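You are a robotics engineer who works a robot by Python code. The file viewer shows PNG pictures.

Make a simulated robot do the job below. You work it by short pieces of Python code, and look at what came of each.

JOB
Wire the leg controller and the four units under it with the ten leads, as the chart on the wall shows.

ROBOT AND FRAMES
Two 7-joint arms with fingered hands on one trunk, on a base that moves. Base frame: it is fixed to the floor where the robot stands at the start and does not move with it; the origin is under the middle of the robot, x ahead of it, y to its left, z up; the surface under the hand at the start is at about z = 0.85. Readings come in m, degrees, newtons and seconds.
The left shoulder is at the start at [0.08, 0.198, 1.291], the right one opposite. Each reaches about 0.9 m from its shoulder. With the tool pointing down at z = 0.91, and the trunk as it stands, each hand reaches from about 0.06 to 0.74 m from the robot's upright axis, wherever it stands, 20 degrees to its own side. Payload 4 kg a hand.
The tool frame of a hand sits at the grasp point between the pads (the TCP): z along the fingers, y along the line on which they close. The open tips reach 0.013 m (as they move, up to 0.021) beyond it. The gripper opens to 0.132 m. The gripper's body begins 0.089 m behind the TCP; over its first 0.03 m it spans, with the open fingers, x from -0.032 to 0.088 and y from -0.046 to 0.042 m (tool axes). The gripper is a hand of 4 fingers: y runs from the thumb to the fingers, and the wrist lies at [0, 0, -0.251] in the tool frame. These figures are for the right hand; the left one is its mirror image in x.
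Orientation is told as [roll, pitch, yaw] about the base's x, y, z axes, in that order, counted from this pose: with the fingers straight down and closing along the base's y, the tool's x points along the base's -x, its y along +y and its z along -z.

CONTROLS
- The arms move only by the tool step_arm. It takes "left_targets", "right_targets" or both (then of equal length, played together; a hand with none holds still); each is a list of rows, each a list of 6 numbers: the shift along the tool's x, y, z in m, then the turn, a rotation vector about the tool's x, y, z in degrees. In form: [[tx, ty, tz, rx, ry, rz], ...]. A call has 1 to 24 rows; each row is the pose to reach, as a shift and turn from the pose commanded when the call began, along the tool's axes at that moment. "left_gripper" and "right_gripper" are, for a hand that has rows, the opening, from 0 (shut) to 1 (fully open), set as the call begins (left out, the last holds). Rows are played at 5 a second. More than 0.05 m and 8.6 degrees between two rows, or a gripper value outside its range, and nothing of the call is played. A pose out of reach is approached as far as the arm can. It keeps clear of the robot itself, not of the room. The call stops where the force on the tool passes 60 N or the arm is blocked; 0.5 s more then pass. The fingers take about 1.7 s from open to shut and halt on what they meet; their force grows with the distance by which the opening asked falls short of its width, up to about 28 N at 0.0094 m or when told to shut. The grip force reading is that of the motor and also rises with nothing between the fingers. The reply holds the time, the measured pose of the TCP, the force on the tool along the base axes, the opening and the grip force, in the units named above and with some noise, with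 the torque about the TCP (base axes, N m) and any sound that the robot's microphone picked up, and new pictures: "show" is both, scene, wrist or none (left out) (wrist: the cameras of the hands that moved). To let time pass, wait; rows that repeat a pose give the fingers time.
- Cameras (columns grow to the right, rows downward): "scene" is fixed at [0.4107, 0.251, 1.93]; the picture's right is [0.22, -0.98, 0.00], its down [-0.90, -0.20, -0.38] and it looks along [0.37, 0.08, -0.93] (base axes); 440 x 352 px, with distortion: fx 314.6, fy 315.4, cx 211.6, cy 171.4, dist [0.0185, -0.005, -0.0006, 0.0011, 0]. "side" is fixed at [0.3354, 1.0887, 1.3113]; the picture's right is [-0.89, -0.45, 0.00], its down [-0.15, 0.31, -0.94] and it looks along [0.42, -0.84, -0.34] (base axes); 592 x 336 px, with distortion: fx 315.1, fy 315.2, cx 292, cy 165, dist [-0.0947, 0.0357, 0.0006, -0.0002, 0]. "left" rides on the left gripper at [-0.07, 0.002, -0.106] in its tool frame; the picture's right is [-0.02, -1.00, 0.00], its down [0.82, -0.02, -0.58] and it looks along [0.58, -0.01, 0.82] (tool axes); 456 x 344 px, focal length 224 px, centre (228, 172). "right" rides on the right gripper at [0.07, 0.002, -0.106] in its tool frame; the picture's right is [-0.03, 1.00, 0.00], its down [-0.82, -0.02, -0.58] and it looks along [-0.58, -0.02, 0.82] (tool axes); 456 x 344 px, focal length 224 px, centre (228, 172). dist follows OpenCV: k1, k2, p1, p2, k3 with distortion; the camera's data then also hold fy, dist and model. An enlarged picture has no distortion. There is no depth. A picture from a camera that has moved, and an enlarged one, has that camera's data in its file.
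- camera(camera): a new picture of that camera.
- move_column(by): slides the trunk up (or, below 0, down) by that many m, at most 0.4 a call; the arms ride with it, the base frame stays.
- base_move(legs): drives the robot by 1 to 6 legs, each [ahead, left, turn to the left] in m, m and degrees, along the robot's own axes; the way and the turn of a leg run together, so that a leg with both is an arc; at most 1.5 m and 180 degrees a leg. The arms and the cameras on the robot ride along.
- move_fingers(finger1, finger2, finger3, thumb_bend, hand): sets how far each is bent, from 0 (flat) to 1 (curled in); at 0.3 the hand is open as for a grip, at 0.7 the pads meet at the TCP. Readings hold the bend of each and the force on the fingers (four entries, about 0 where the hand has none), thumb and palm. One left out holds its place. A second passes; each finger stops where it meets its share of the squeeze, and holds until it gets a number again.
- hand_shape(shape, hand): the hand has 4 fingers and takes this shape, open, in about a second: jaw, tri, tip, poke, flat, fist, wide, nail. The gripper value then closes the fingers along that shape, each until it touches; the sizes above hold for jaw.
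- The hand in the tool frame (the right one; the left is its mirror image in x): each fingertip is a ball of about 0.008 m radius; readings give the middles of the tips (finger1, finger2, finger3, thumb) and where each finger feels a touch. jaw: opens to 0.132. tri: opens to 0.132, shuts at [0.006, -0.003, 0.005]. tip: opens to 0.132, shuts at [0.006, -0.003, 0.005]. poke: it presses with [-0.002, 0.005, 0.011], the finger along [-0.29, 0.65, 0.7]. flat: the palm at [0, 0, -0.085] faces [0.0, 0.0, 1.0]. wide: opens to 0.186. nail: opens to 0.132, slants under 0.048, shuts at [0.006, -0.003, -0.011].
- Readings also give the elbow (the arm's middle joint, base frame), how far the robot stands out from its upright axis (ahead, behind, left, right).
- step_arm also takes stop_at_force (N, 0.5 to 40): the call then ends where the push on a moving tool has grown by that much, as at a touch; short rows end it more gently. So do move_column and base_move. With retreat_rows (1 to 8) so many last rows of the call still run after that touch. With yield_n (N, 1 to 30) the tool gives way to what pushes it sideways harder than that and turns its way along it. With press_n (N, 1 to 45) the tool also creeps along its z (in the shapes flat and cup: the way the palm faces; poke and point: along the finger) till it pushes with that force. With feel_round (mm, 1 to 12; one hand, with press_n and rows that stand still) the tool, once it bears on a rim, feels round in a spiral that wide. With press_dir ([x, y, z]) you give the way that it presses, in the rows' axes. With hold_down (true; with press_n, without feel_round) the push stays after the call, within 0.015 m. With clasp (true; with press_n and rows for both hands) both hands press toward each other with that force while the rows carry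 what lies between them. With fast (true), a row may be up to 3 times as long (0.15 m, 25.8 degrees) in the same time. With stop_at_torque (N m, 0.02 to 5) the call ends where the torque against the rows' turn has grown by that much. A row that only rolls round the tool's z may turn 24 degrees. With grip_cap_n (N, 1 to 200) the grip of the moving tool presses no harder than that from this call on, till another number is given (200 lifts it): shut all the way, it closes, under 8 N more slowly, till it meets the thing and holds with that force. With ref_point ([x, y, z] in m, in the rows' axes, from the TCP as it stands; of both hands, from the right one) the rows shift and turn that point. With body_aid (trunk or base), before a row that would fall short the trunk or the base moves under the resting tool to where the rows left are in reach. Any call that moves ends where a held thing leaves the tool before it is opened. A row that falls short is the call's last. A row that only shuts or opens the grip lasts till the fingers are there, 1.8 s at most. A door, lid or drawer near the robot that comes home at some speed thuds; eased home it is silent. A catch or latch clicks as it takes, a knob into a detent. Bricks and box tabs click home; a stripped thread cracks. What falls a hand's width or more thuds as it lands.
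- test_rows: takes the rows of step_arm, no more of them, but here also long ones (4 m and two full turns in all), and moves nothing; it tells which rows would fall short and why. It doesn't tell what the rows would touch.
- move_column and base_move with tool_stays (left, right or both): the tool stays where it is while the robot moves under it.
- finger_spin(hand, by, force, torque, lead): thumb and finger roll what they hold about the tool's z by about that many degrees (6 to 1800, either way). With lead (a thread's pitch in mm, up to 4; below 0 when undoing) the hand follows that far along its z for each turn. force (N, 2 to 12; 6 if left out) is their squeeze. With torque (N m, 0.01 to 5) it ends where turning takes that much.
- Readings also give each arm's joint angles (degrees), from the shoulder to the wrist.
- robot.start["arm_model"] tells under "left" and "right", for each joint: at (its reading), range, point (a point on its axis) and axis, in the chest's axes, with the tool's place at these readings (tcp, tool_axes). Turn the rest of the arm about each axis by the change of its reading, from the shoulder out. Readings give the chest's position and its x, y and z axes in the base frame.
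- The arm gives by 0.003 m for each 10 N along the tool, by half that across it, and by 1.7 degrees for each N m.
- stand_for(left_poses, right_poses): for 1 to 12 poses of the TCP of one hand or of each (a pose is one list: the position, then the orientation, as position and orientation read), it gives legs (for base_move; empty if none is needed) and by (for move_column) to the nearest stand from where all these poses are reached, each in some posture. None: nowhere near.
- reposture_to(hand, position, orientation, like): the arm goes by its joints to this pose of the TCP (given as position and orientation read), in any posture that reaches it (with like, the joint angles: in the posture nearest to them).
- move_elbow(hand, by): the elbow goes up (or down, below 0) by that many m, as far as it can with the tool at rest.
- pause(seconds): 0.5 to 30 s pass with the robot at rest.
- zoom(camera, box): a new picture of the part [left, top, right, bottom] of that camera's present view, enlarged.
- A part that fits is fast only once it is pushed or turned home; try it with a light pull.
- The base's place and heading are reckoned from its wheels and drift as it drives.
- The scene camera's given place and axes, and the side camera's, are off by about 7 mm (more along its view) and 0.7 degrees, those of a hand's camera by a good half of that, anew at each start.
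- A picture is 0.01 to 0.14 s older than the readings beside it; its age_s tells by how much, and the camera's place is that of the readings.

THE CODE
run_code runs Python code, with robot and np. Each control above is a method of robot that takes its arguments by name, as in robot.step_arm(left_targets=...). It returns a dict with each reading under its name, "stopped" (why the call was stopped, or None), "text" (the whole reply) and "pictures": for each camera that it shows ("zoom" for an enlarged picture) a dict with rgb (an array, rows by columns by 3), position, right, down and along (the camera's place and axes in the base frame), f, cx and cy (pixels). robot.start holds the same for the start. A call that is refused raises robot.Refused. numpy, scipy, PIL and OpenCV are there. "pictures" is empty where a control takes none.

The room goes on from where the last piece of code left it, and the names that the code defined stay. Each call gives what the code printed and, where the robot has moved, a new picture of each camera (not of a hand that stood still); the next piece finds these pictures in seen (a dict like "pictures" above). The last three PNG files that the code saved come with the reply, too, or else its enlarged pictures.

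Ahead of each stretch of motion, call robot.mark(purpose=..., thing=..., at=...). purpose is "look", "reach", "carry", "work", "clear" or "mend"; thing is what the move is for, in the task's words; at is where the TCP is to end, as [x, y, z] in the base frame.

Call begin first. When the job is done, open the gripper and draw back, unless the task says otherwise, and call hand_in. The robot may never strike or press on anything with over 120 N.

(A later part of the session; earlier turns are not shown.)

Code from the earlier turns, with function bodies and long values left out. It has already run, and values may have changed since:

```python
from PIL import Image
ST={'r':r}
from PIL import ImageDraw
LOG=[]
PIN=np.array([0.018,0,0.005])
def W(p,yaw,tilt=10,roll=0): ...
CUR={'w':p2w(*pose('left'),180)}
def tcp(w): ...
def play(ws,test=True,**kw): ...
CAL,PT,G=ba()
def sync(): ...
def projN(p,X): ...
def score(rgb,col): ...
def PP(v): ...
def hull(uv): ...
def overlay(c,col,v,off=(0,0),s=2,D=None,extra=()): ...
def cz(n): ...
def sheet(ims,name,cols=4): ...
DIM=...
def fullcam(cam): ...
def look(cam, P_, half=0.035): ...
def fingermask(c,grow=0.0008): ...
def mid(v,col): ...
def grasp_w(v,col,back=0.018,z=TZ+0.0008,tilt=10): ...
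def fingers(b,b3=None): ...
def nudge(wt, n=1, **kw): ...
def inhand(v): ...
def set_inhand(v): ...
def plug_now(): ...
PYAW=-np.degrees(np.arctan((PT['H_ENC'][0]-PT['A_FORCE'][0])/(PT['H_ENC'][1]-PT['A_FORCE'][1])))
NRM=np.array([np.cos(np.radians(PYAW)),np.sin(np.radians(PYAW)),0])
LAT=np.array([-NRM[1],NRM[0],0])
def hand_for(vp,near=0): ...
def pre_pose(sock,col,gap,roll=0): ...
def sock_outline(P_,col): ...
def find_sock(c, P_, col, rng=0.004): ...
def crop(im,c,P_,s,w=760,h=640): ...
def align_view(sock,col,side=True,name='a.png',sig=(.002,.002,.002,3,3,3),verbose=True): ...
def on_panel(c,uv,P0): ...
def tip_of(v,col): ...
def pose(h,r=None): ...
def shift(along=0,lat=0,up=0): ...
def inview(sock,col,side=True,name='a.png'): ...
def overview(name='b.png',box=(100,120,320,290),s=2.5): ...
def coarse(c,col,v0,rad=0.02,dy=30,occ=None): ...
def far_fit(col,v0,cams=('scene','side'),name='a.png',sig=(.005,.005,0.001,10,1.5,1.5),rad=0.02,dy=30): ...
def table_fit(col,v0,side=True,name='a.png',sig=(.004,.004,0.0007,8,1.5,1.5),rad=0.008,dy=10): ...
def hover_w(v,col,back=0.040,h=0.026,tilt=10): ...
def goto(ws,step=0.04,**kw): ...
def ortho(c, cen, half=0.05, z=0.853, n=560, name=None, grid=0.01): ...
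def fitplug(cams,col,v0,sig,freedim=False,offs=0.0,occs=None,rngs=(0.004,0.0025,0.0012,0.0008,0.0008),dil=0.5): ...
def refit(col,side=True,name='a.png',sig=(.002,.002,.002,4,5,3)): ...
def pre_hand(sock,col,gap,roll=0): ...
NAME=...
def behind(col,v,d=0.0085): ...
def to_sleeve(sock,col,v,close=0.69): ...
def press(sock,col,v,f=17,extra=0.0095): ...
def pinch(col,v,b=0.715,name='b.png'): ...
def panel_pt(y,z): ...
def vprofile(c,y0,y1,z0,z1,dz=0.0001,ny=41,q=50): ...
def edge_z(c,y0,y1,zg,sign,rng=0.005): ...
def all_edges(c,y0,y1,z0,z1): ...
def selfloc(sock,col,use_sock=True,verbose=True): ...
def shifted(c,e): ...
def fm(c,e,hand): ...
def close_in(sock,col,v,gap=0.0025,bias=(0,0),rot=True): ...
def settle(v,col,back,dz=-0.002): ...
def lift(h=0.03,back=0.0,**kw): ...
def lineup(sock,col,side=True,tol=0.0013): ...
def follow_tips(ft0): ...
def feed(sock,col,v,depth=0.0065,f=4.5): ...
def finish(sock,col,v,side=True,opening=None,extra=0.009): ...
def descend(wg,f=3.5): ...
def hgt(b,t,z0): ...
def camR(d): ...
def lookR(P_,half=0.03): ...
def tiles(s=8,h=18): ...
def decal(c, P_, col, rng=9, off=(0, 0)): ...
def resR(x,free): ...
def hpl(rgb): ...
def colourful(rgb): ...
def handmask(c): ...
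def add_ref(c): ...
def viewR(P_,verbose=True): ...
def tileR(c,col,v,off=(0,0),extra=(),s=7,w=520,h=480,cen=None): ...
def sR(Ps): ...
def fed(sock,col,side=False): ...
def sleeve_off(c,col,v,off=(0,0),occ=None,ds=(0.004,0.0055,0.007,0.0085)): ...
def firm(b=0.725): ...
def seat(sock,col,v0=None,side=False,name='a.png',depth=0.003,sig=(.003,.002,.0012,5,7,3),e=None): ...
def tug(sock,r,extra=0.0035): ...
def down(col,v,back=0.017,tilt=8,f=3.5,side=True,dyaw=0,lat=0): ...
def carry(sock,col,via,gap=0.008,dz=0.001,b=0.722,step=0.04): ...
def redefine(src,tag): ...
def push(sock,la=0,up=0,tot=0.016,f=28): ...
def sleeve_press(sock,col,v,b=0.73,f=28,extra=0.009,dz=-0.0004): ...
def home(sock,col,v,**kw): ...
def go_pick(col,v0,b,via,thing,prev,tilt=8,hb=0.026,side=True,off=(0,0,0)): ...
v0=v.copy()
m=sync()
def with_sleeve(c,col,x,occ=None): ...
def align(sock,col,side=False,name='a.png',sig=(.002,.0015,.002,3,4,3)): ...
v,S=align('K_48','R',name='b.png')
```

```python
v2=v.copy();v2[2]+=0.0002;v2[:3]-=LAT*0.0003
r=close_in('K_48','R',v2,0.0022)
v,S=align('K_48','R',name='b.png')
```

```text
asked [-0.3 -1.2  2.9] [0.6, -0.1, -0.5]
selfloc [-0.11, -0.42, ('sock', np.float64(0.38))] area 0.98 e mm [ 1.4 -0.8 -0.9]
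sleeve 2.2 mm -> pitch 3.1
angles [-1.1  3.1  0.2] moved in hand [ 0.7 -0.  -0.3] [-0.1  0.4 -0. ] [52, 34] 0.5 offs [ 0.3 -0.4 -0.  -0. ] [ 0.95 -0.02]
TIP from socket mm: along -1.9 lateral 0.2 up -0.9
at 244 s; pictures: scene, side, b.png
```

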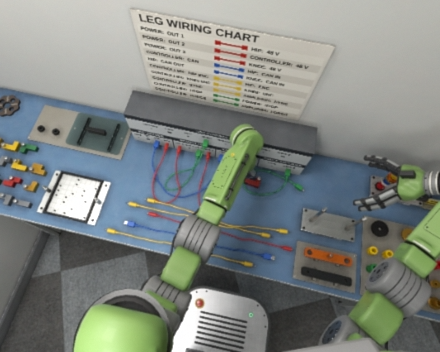

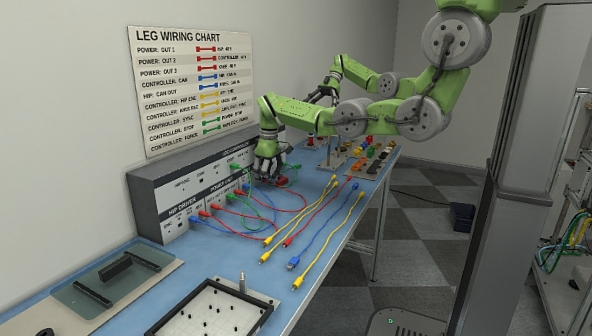

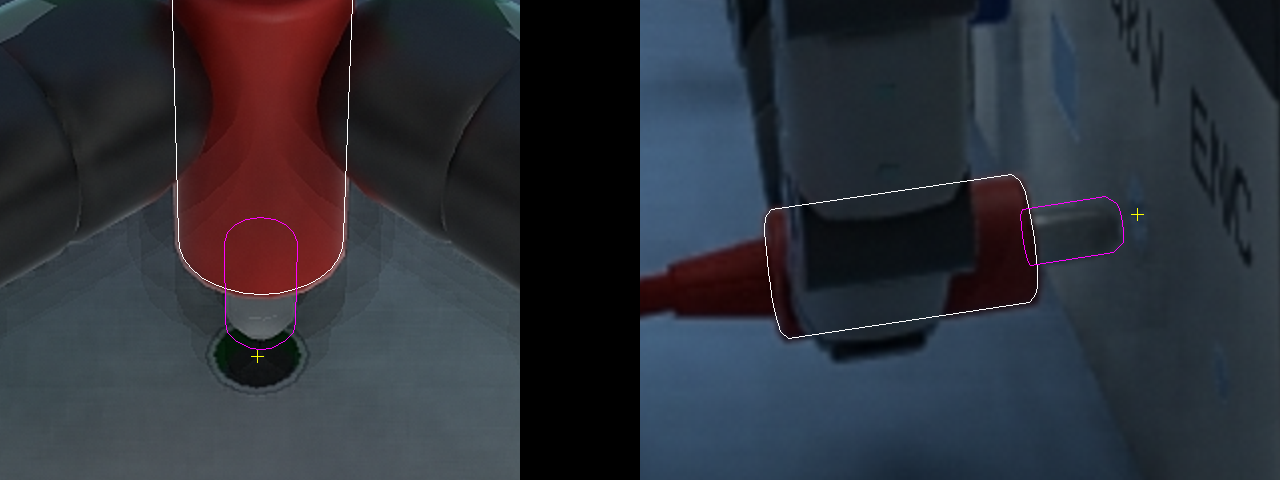

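```python
v2=v.copy();v2[2]-=0.0003
r=feed('K_48','R',v2,f=5);v=fed('K_48','R')
```

```text
STOPPED stopped in row 3 (left hand): the force on the tool changed by as much as was asked; the commanded pose now lies on the row's line, as far along as the tool got
feed [-0.2, 0.7, 0.8] [0.1, 0.0] moved [ 6.4 -0.1  0. ] asked [ 8.4 -0.4  1.2]
no sleeve seen
FRONT from socket mm: along -7.9 lateral -1.1 up -2.6 [-0.4 11.5  0.3] [20, 11] 0.14 e [ 1.8 -0.  -1.7] offs [ 0.  -0.6 -0.  -0. ]
at 246 s; pictures: scene, left, side, a.png
```

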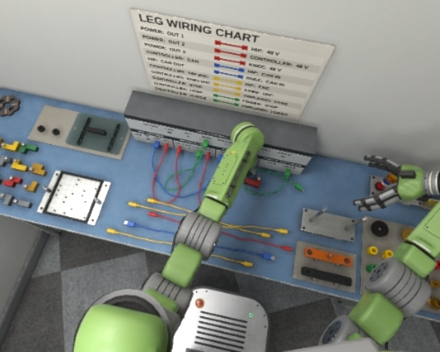

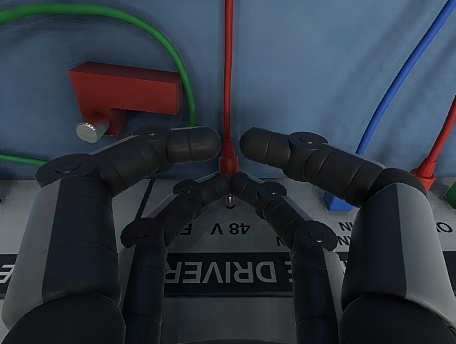

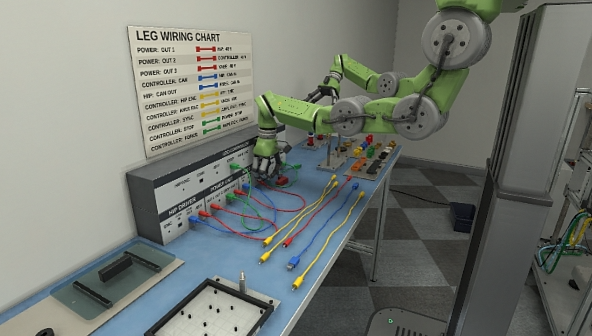

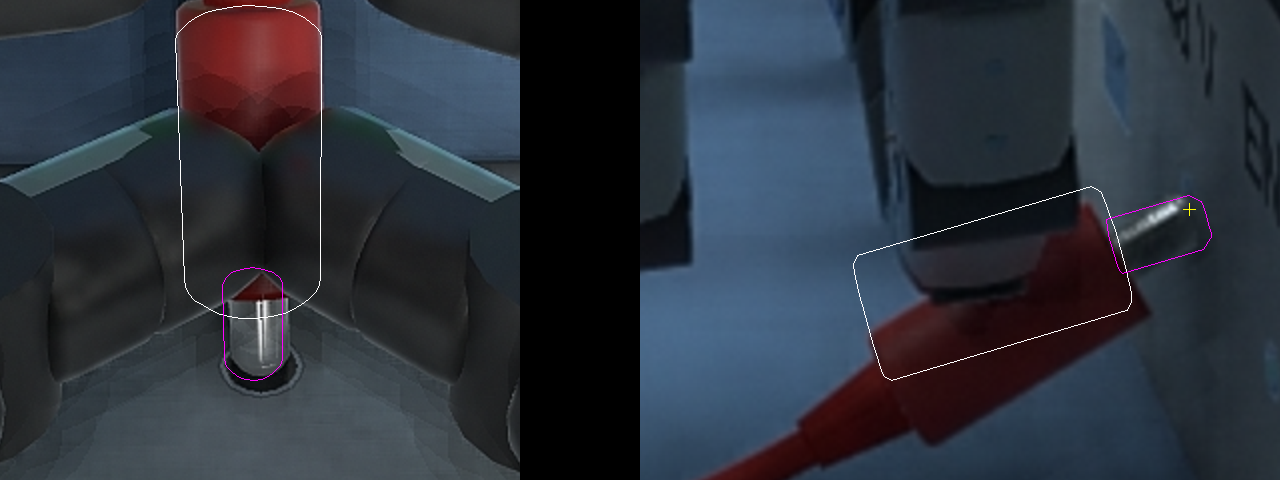

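```python
p0=np.radians(27);v0=np.r_[PT['K_48']+NRM*(0.001-0.0095*np.cos(p0))+[0,0,-0.0095*np.sin(p0)],PYAW,27,0]
v=seat('K_48','R',v0,sig=(.003,.002,.002,5,7,3));print(tip_of(v,'R')-PT['K_48'],sync(),CUR['e'])
X,R=PP(v);print([ (d,(X-R[:,0]*d).round(4)) for d in(0.012,0.018,0.0255,0.033)])
```

```text
sleeve 0.5 mm -> pitch 25.9
FRONT from socket mm: along -7.4 lateral -0.7 up -4.0 [ 0.7 25.9  0. ] [37, 72] 0.12 e [ 1.8 -0.  -1.7] offs [-0.1  0.5  0.  -0. ]
[ 0.0011 -0.0005  0.0001] [ 0.8823  0.221   0.8836 -2.5974  3.2627  0.3191] [ 0.0018 -0.     -0.0017]
[(0.012, array([0.8868, 0.2221, 0.8719])), (0.018, array([0.8814, 0.2221, 0.8693])), (0.0255, array([0.8747, 0.222 , 0.866 ])), (0.033, array([0.8679, 0.2219, 0.8627]))]
at 246 s; pictures: a.png
```

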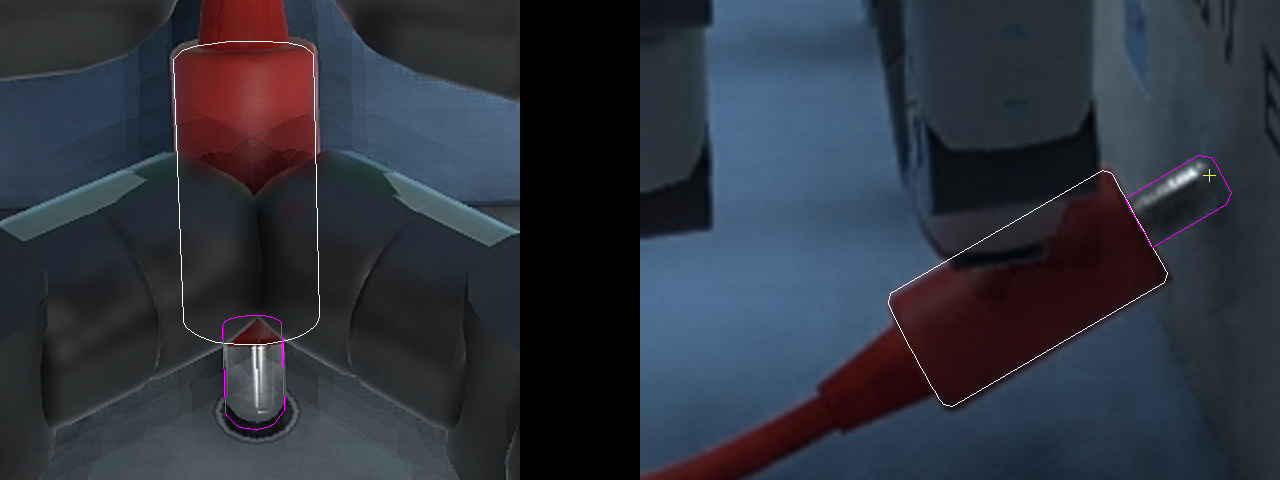

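```python
def tipview(name='a.png',s=8):
    X,R=pose('left');ft=np.array(ST['r']['left_fingertips']);P_=X+R@ft[1];c=viewR(P_+[0.02,0,0],False)
    im=Image.fromarray(c['rgb']).resize((456*s,344*s),Image.BICUBIC);d=ImageDraw.Draw(im)
    for e_,k in((np.zeros(3),'yellow'),(CUR['e'],'cyan')):
        for t in ft[:2]:
            Q=X+R@t-e_;u,v_=(projN(c,Q[None])[0]+.5)*s;rad=0.008*c['f']/((Q-c['position'])@c['along'])*s;d.ellipse([u-rad,v_-rad,u+rad,v_+rad],outline=k)
    im=crop(im,c,P_-[0.015,0,-0.01],s,1300,900).rotate(180);a=np.array(im).astype(float);Image.fromarray((255*(a/255)**0.6).astype(np.uint8)).save(name)
tipview();print(PIN,ST['r']['left_fingertips'])
```

```text
[0.018 0.    0.005] [[-0.0182, 0.0126, -0.0106], [0.0175, 0.0052, 0.0034], [0.0186, -0.0075, 0.0057], [-0.0181, -0.012, -0.0109]]
at 246 s; pictures: a.png
```

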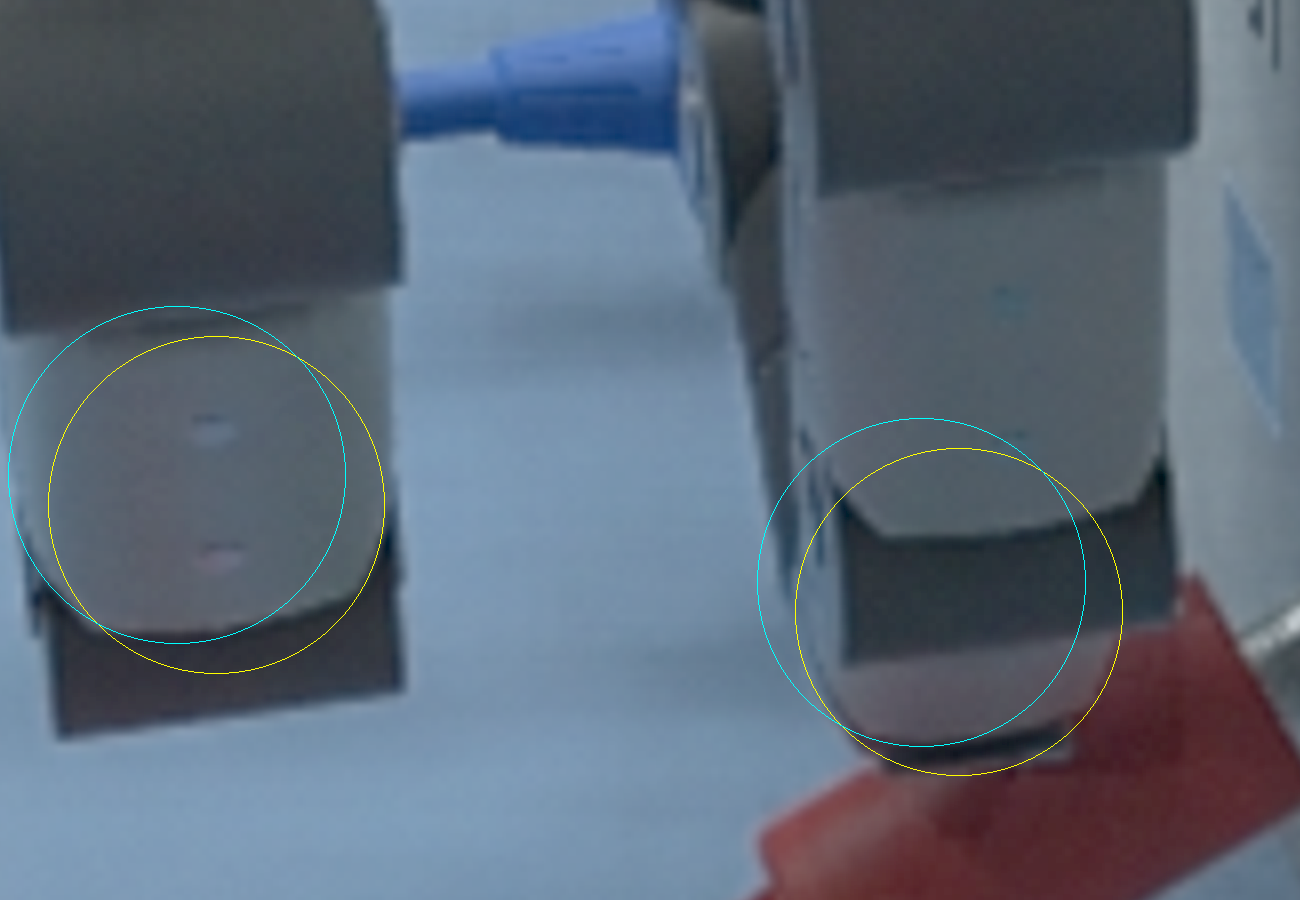

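```python
def eperp(e):
    d=np.array([0.72,0,-0.69]);return e-d*(e@d)
X,R=PP(v);tg=X-R[:,0]*0.0185+[0,0,0.0005]
m=sync();wt=m.copy();wt[:3]=tg;wt[3]=v[3]*0.5+PYAW*0.5
robot.mark(purpose='mend',thing='red plug hanging in KNEE 48 V',at=tcp(wt))
fingers(0.64);m=sync()
r=play([m+(wt-m)*0.55,wt],test=False,stop_at_force=2.5);print(r['left_contact_force'],r['left_finger forces'])
v=seat('K_48','R',v,sig=(.003,.002,.002,5,7,3));print(tip_of(v,'R')-PT['K_48'])
def tips_vs_plug(v):
    X,R=pose('left');ft=np.array(ST['r']['left_fingertips'])[1:3];Xp,Rp=PP(v);o=[Rp.T@(X+R@t-eperp(CUR['e'])-Xp) for t in ft];print('tips in plug frame mm',(np.array(o)*1e3).round(1).tolist());return np.mean(o,0)
o=tips_vs_plug(v);tipview('b.png')
```

```text
[0.5, 0.9, 1.3] [0.1, 0.0, 0.1, 0.0, 0.0, 0.0]
sleeve 0.8 mm -> pitch 21.1
FRONT from socket mm: along -8.2 lateral -0.3 up -2.8 [ 1.5 21.1  0. ] [98, 12] 0.32 e [-0.5  0.  -1. ] offs [ 0.9  1.2 -0.  -0.1]
[0.0007 0.0001 0.0006]
tips in plug frame mm [[-19.3, -16.8, -1.7], [-18.2, 19.0, -2.6]]
at 248 s; pictures: scene, left, side, a.png, b.png
```

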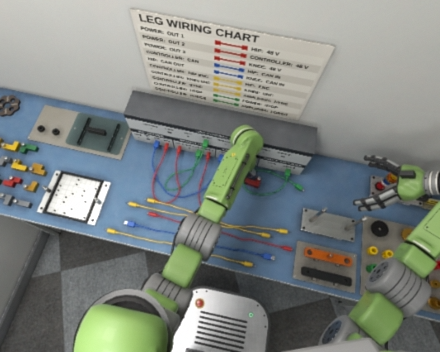

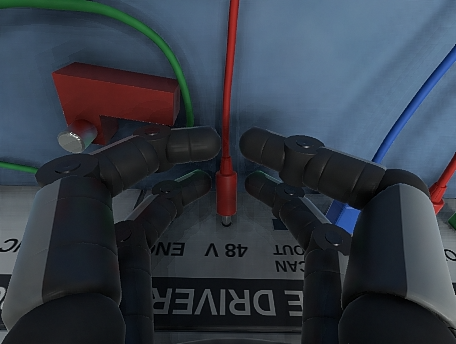

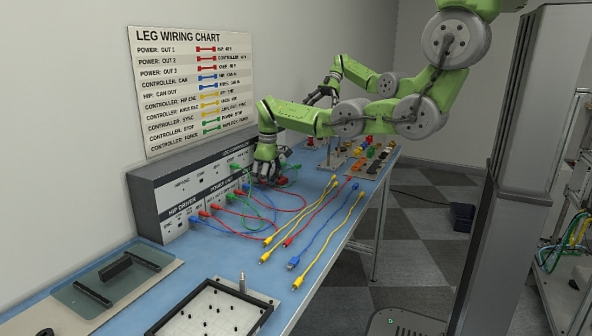

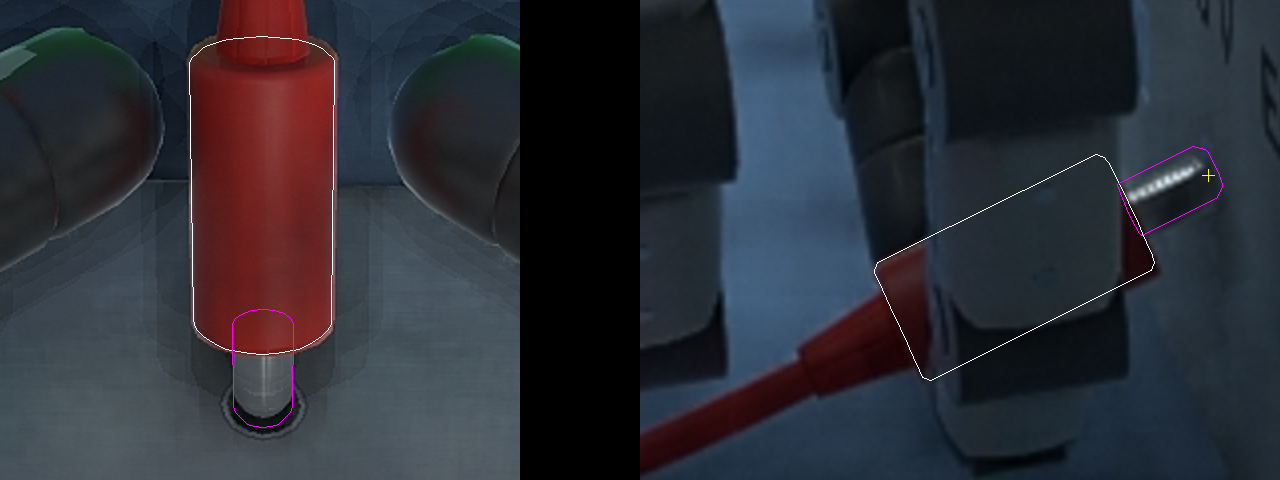

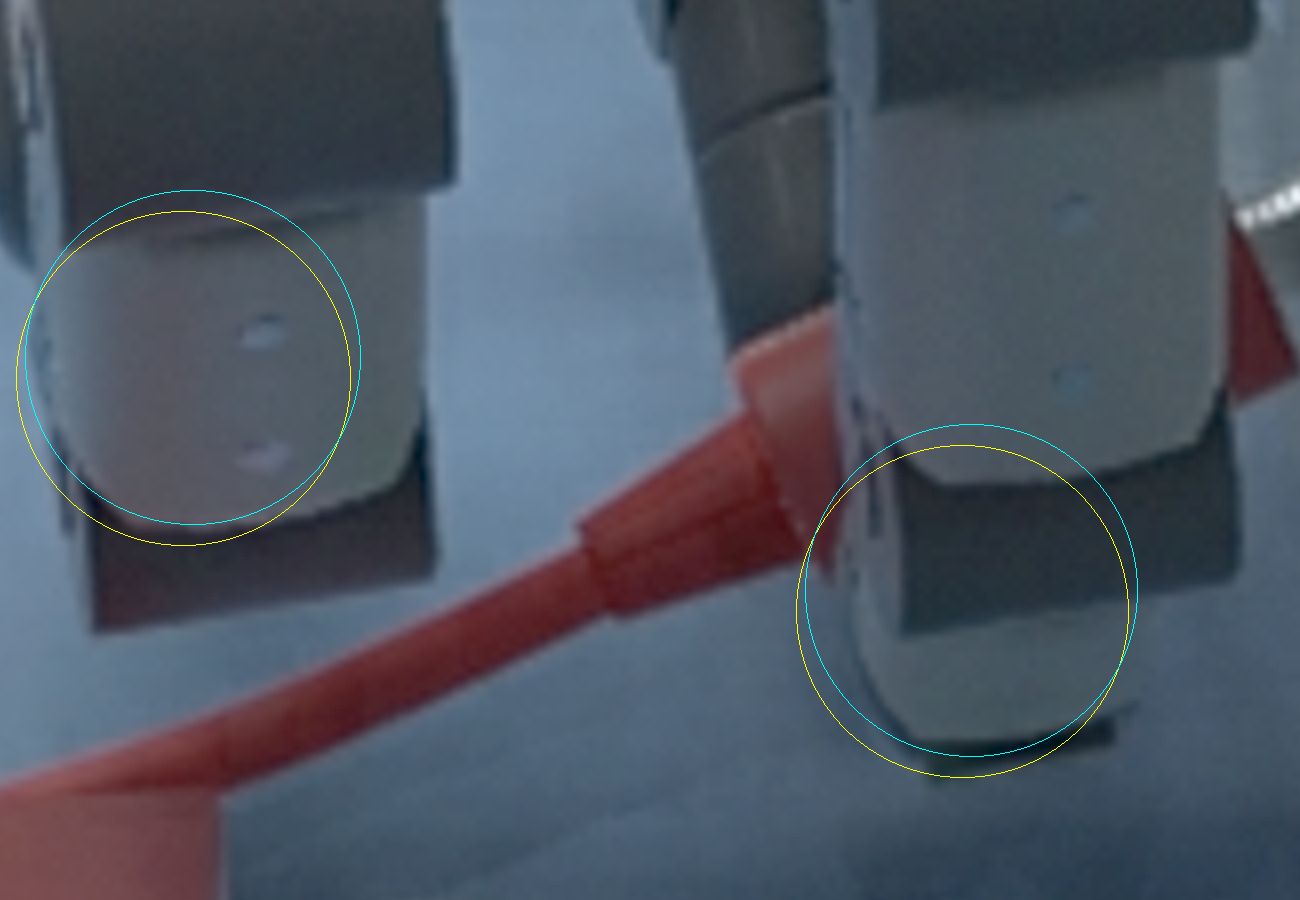

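```python
r=fingers(0.72);print(r['left_finger forces'],r['left_fingertips'][1:3],r['left_touch'],r['left_contact_force'])
v=seat('K_48','R',v,sig=(.003,.002,.002,5,7,3));print(tip_of(v,'R')-PT['K_48']);o=tips_vs_plug(v)
```

```text
[0.0, 7.2, 7.2, 0.1, 0.0, 0.1] [[0.0178, 0.0119, 0.006], [0.0179, -0.0123, 0.006]] [None, [0.0179, 0.0057, 0.0059], [0.018, -0.0061, 0.0057], None] [0.5, -0.1, -0.3]
sleeve 0.1 mm -> pitch 21.6
FRONT from socket mm: along -8.3 lateral 0.1 up -2.9 [-0.  21.6  0. ] [59, 16] 0.3 e [-0.5  0.  -1.1] offs [ 0.8  1.5  0.  -0.1]
[0.0005 0.0002 0.0005]
tips in plug frame mm [[-18.5, -12.2, -2.1], [-18.4, 12.0, -2.1]]
at 249 s; pictures: scene, side, a.png
```

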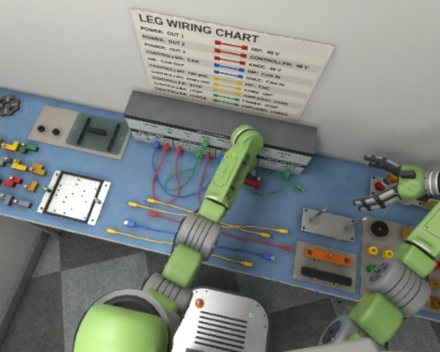

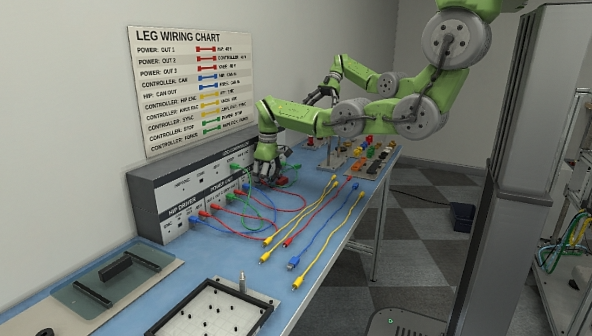

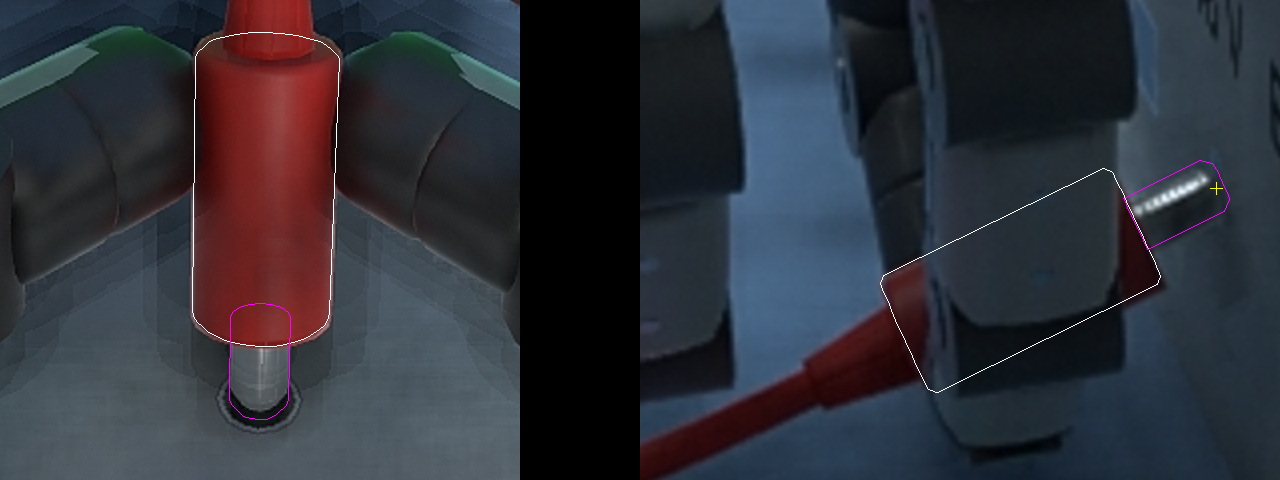

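```python
m=sync();robot.mark(purpose='mend',thing='straighten plug in KNEE 48 V',at=tcp(m+shift(0.002,0,0.0095)))
r=play([m+shift(a,0,b) for a,b in((0.0023,0.0012),(0.0026,0.004),(0.0024,0.007),(0.0022,0.0095))],test=False,stop_at_force=6)
print(r['left_finger forces'],r['left_fingertips'][1:3],r['left_touch'],r['left_contact_force'],((CUR['m']-m)[:3]*1e3).round(1))
v=seat('K_48','R',np.r_[PT['K_48']-NRM*0.007,PYAW,8,0],sig=(.003,.002,.003,5,10,3));print(tip_of(v,'R')-PT['K_48'])
```

```text
[0.0, 6.9, 6.9, 0.0, 0.1, 0.0] [[0.0178, 0.0119, 0.006], [0.0179, -0.0123, 0.006]] [None, [0.0175, 0.0056, 0.0046], [0.0184, -0.0061, 0.0051], None] [-5.1, 0.2, -1.8] [2.1 0.1 8.6]
sleeve 3.4 mm -> pitch 6.6
FRONT from socket mm: along -6.7 lateral 0.6 up -0.6 [ 0.5  6.6 -0. ] [59, 19] 0.35 e [ 1.4 -0.  -0.4] offs [ 0.7  1.  -0.  -0.1]
[0.0027 0.0008 0.0005]
at 250 s; pictures: scene, left, side, a.png
```

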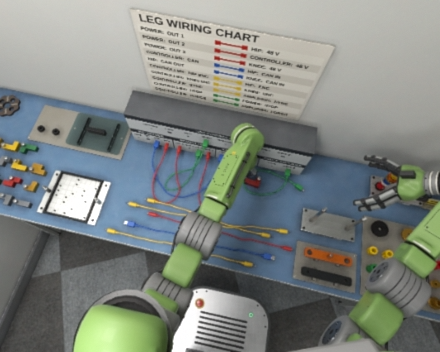

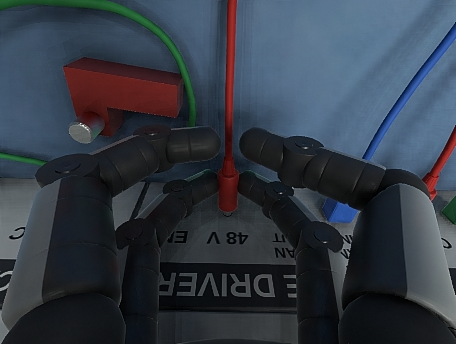

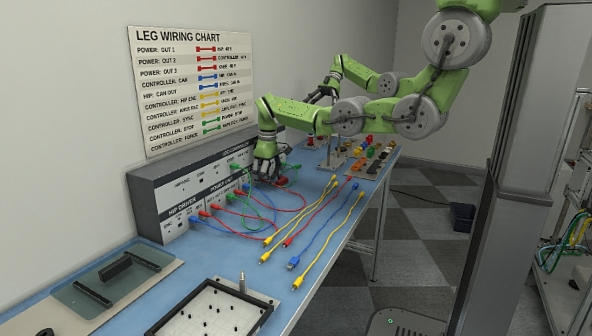

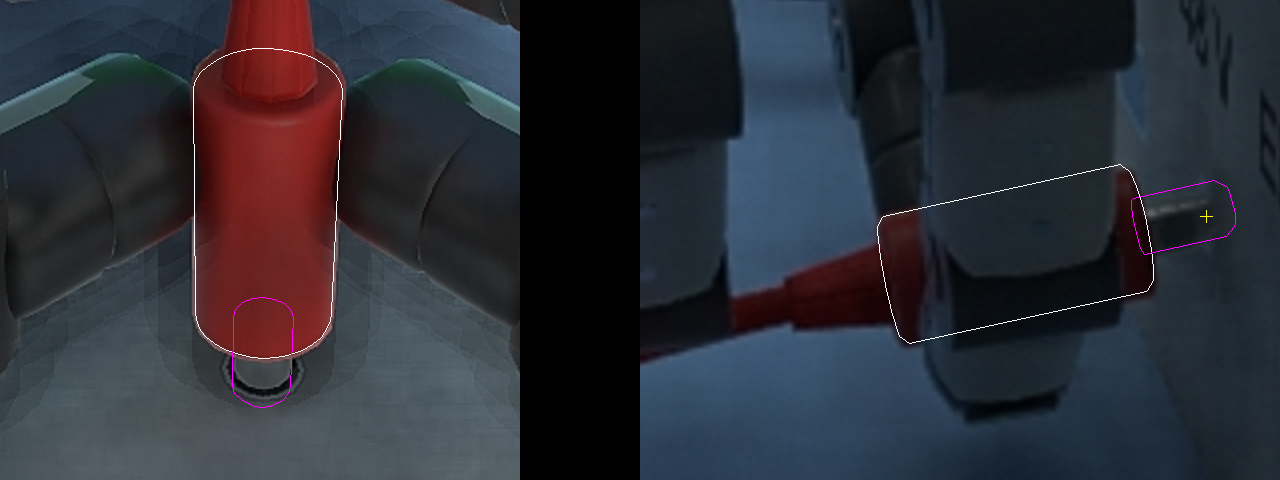

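```python
m=sync();robot.mark(purpose='work',thing='plug into KNEE 48 V',at=tcp(m+shift(0.0015,0,0.0025)))
r=play([m+shift(a,0,b) for a,b in((0.0002,0.002),(0.0018,0.0028))],test=False)
print(r['left_finger forces'],r['left_fingertips'][1:3],r['left_touch'],r['left_contact_force'],((CUR['m']-m)[:3]*1e3).round(1))
v=seat('K_48','R',np.r_[PT['K_48']-NRM*0.006,PYAW,2,0],sig=(.003,.002,.002,5,7,3));print(tip_of(v,'R')-PT['K_48'])
```

```text
[0.1, 7.1, 6.9, 0.1, 0.0, 0.0] [[0.0178, 0.0119, 0.006], [0.0179, -0.0123, 0.006]] [None, [0.0176, 0.0055, 0.005], [0.0174, -0.0063, 0.004], None] [-5.0, -0.2, -1.4] [ 1.1 -0.5  1.7]
sleeve 2.6 mm -> pitch 0.7
FRONT from socket mm: along -6.1 lateral -0.0 up 0.5 [-0.1  0.7 -0. ] [58, 24] 0.21 e [ 1.5 -0.  -1.2] offs [ 0.1 -0.1 -0.   0. ]
[0.0034 0.0001 0.0007]
at 250 s; pictures: scene, side, a.png
```

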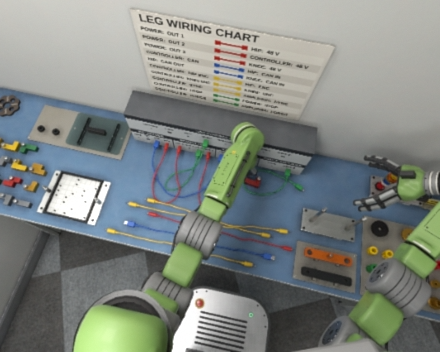

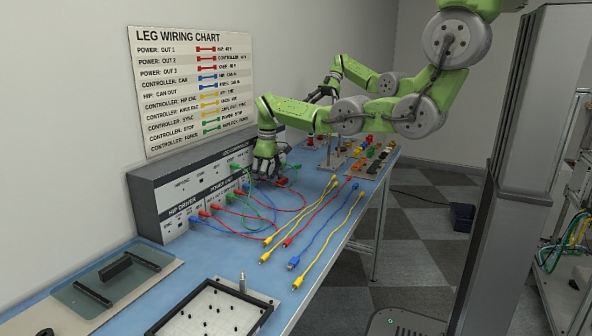

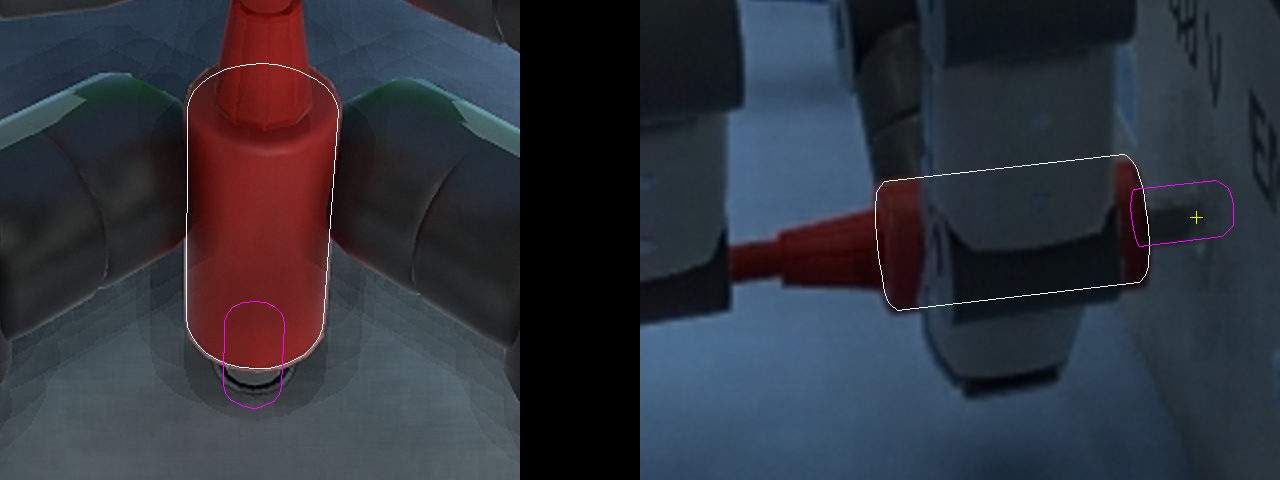

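```python
def sleeve_press(sock,col,v,b=0.73,f=28,extra=0.009,dz=-0.0011):
    e=eperp(CUR['e']);m=sync();X,R=PP(v);bp=behind(col,v,0.0073)
    gap=(PT[sock]-X)@NRM;mouth=X+R[:,0]*gap
    bp[2]=PT[sock][2]+0.85*(bp[2]-PT[sock][2])
    wt=m.copy();wt[:3]=bp+e+[0,0,dz]
    if abs(wt[5])<5: wt[5]=0
    robot.mark(purpose='work',thing='press plug home in '+NAME[sock],at=tcp(wt+shift(gap)))
    r=play([m+(wt-m)*0.5,wt],test=False)
    if r['stopped']:
        if 'held thing' not in r['stopped']: return None
        r=play([wt],test=False)
    er=(CUR['m']-wt)[:3];print('at sleeve, err',(er*1e3).round(1))
    if np.linalg.norm(er)>0.0035 or abs(er[2])>0.0022:
        if np.linalg.norm(er)>0.007: return None
        CUR['w']=wt.copy();r=play([wt-np.r_[er*0.7,0,0,0]],test=False);print('again, err',((CUR['m']-wt)[:3]*1e3).round(1))
    r=fingers(b); ft=r['left_fingertips'];print('sleeve',r['left_finger forces'],r['left_contact_force'],ft[1:3],r.get('left_touch'))
    if min(r['left_finger forces'][1:3])<3 or not 0.0138<ft[1][1]-ft[2][1]<0.021: print('WEAK hold on sleeve'); return None
    d=mouth-bp;la=d@LAT;up=PT[sock][2]-bp[2]-0.0005
    return push(sock,la,up,gap+0.001+extra,f)
ok,r,v=home('K_48','R',v)
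sc,s=overview('c.png',(100,120,340,290),2.5)
```

```text
sleeve 0.7 mm -> pitch 1.1
FRONT from socket mm: along -7.3 lateral -0.5 up 1.8 [-0.1  1.1 -0. ] [100, 6] 0.26 e [ 1.6 -0.  -0.9] offs [-0.2  0.1 -0.   0. ]
at sleeve, err [-1.9  0.5 -0. ]
sleeve [0.0, 7.1, 6.6, 0.0, 0.0, 0.0] [-1.8, -1.4, -0.1] [[0.0179, 0.0082, 0.0037], [0.0176, -0.009, 0.0042]] [None, [0.0185, 0.0032, 0.0065], [0.0185, -0.0032, 0.0051], None]
t 254.7 stopped: None
   contact_force [-19.2, -0.5, 1.4]
   finger forces [0.1, 14.9, 12.2, 0.0, 0.0, 0.0]
   fingertips [[-0.0182, 0.0126, -0.0106], [0.0179, 0.0088, 0.0039], [0.0176, -0.009, 0.0042], [-0.0181, -0.012, -0.0109]]
  >> heard: snap
moved [ 9.6 -2.5 -0.3] asked [17.3  0.3  1.1]
no sleeve seen
FRONT from socket mm: along 0.1 lateral -0.9 up 0.3 [-0.6  1.1  0. ] [69, 64] 0.13 e [ 1.4 -0.  -0.1] offs [-0.3  0.  -0.   0. ]
pull [4.1, 0.5, -1.2] [5.6, 5.3] []
no sleeve seen
FRONT from socket mm: along 0.3 lateral 0.3 up 0.3 [-0.7 -1.4  0. ] [69, 81] 0.12 e [ 1.6 -0.  -1.3] offs [ 0.2  1.2  0.  -0. ]
at 256 s; pictures: scene, left, side, b.png, a.png, c.png
```

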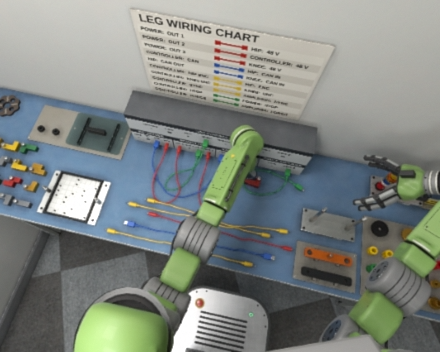

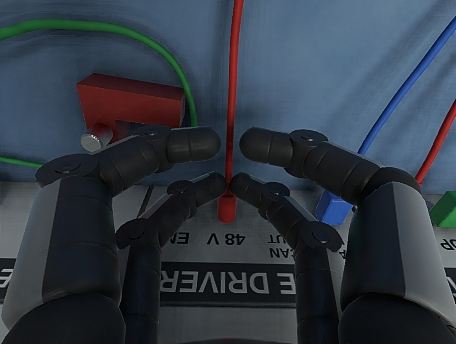

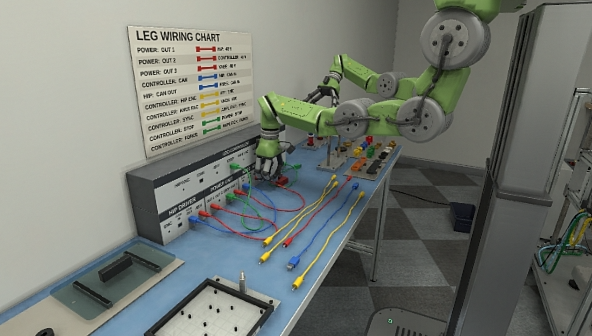

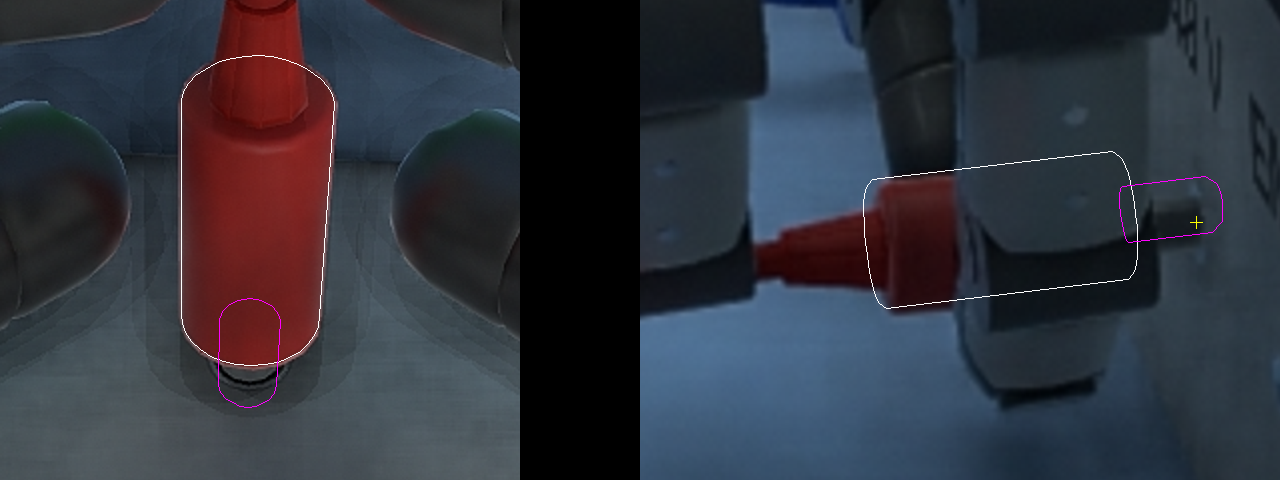

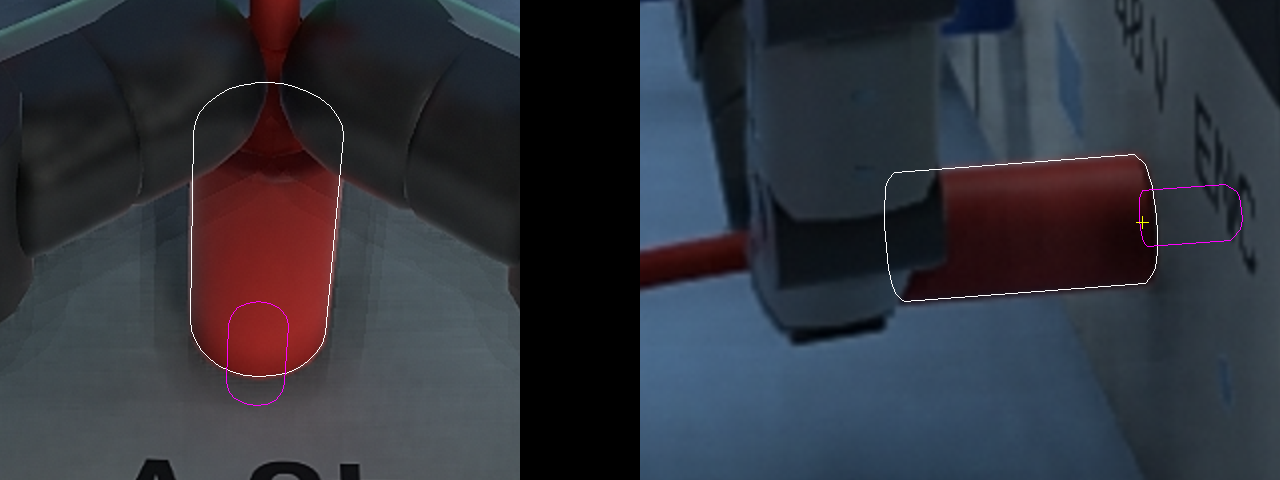

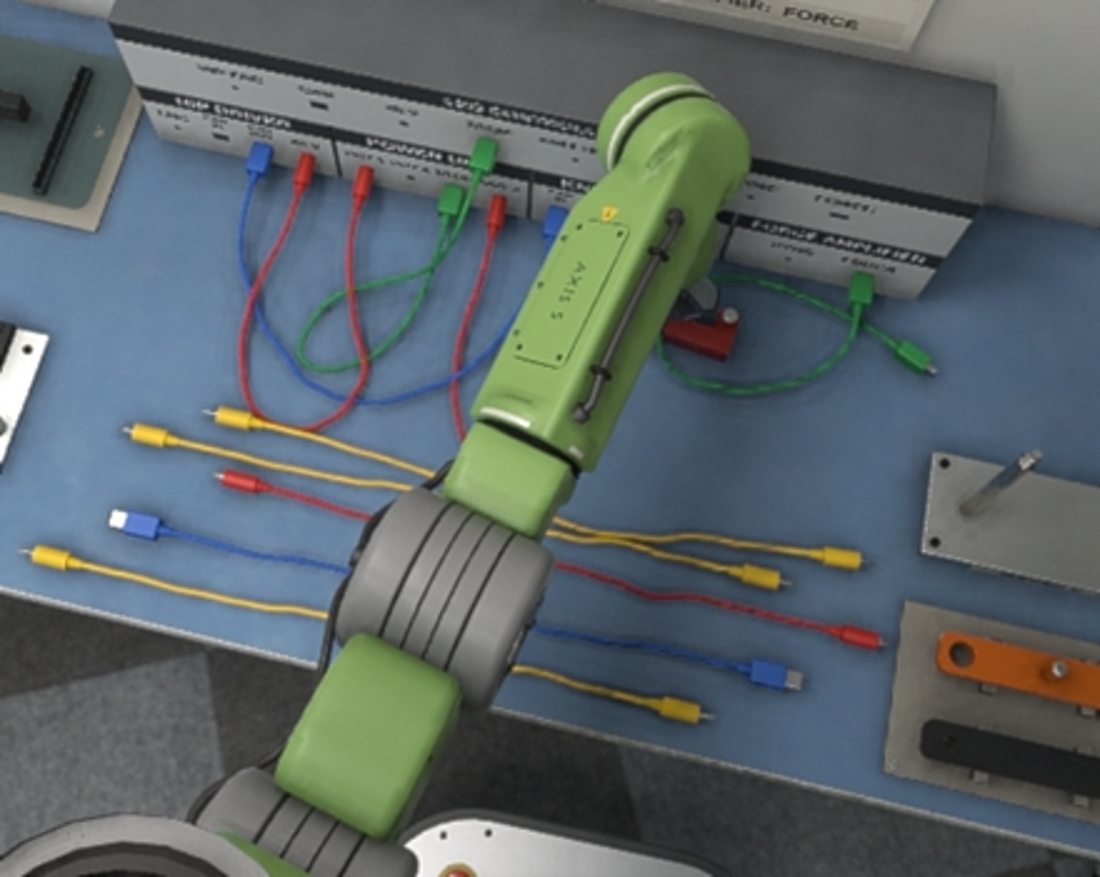

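```python
vY=far_fit('Y',np.r_[0.681,0.019,0.8573,-90,0,0],rad=0.008,dy=15,name='b.png')
v=go_pick('Y',vY,0.645,lambda m,wh:[m+[-0.010,-0.002,0.04,0,0,0],W([0.77,0.16,0.935],-35,5),W([0.70,0.09,0.91],-82,5)],'yellow lead, plug for KNEE ENC','red plug in KNEE 48 V',tilt=5)
```

```text
plug [  0.6819   0.0223   0.8571 -87.0601   0.7077  -0.0493] edges [99, 102] res 0.07 q 0.43
[0.5, 0.0, 0.7] [[0.0183, 0.0179, 0.0056], [0.0174, -0.0176, 0.0058]]
plug [  0.6829   0.0228   0.8575 -86.9441   1.0774  -0.2128] edges [99, 102] res 0.17 offs [1.7 0.7]
at 259 s; pictures: scene, left, side, b.png, a.png
```

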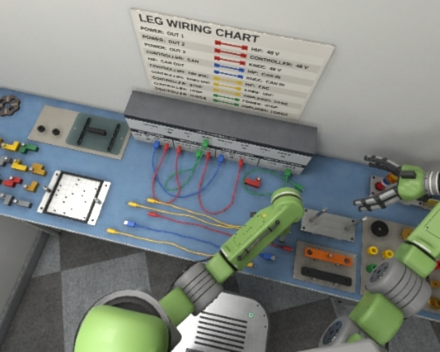

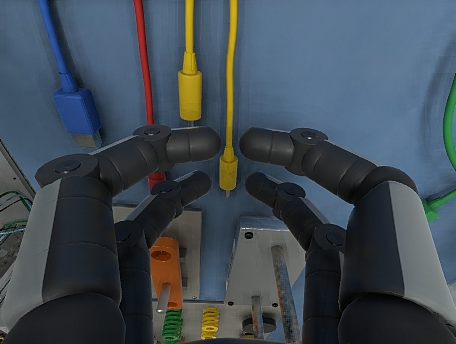

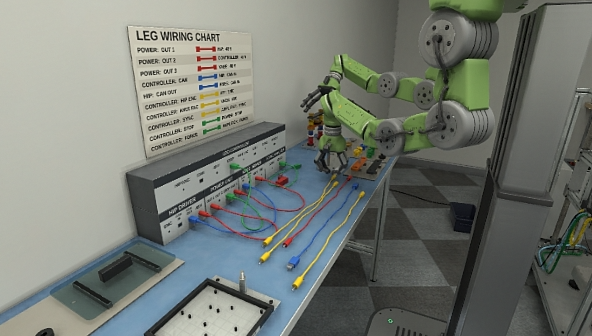

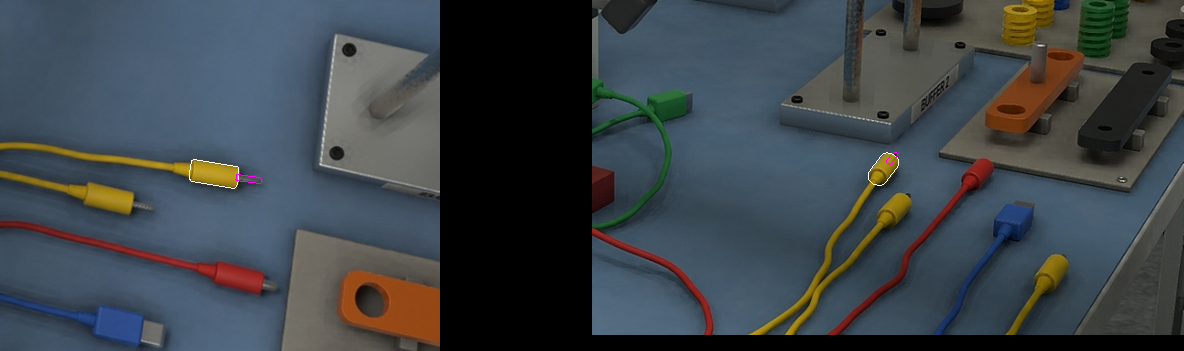

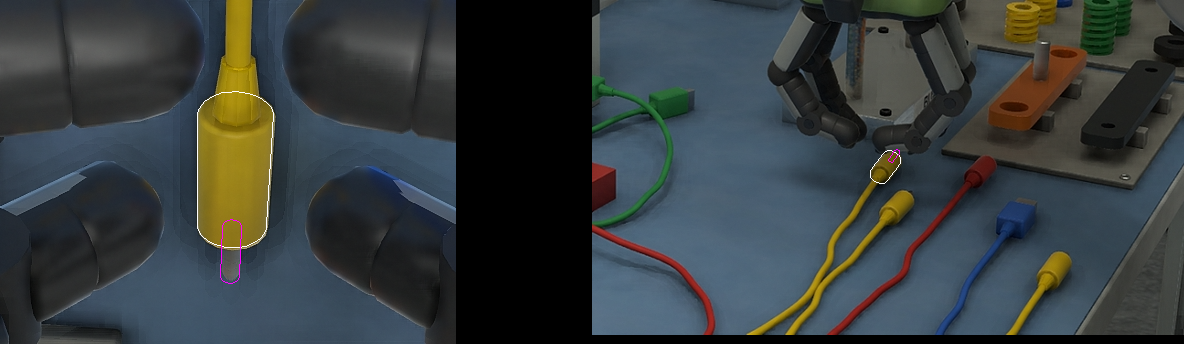

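```python
v,ok=down('Y',v,0.018,5,f=4.5)
if ok: v=pinch('Y',v,0.725);print(ST['r']['left_touch'])
```

```text
down at [  0.6825   0.0397   0.8589 -87.209    5.6445  -0.1191] [0.0, -0.8, 3.6] [0.0, 1.4, 3.0, 0.1, 0.0, 0.0] [None, [0.0142, 0.0176, 0.0135], [0.0149, -0.0168, 0.0139], None]
plug [  0.6825   0.0226   0.8574 -86.9127   1.5531  -0.2953] edges [100, 24] res 0.16 offs [1.3 0.4]
inhand [17.  -0.8 -1.4] 0.3
pinch [0.1, 3.3, 3.7, 0.1, 0.1, 0.0] [[0.0177, 0.0142, 0.0063], [0.0187, -0.0124, 0.0056]] [0.4, 1.2, 7.4]
plug [  0.6851   0.0216   0.8574 -86.1592   1.0447  -0.0547] edges [67, 29] res 0.16 offs [1.4 1.8]
inhand (array([ 0.0169,  0.0008, -0.0024]), np.float64(0.9994239627735624))
[None, [0.0137, 0.0114, 0.0146], [0.0145, -0.0119, 0.0145], None]
at 262 s; pictures: scene, left, side, a.png, b.png
```

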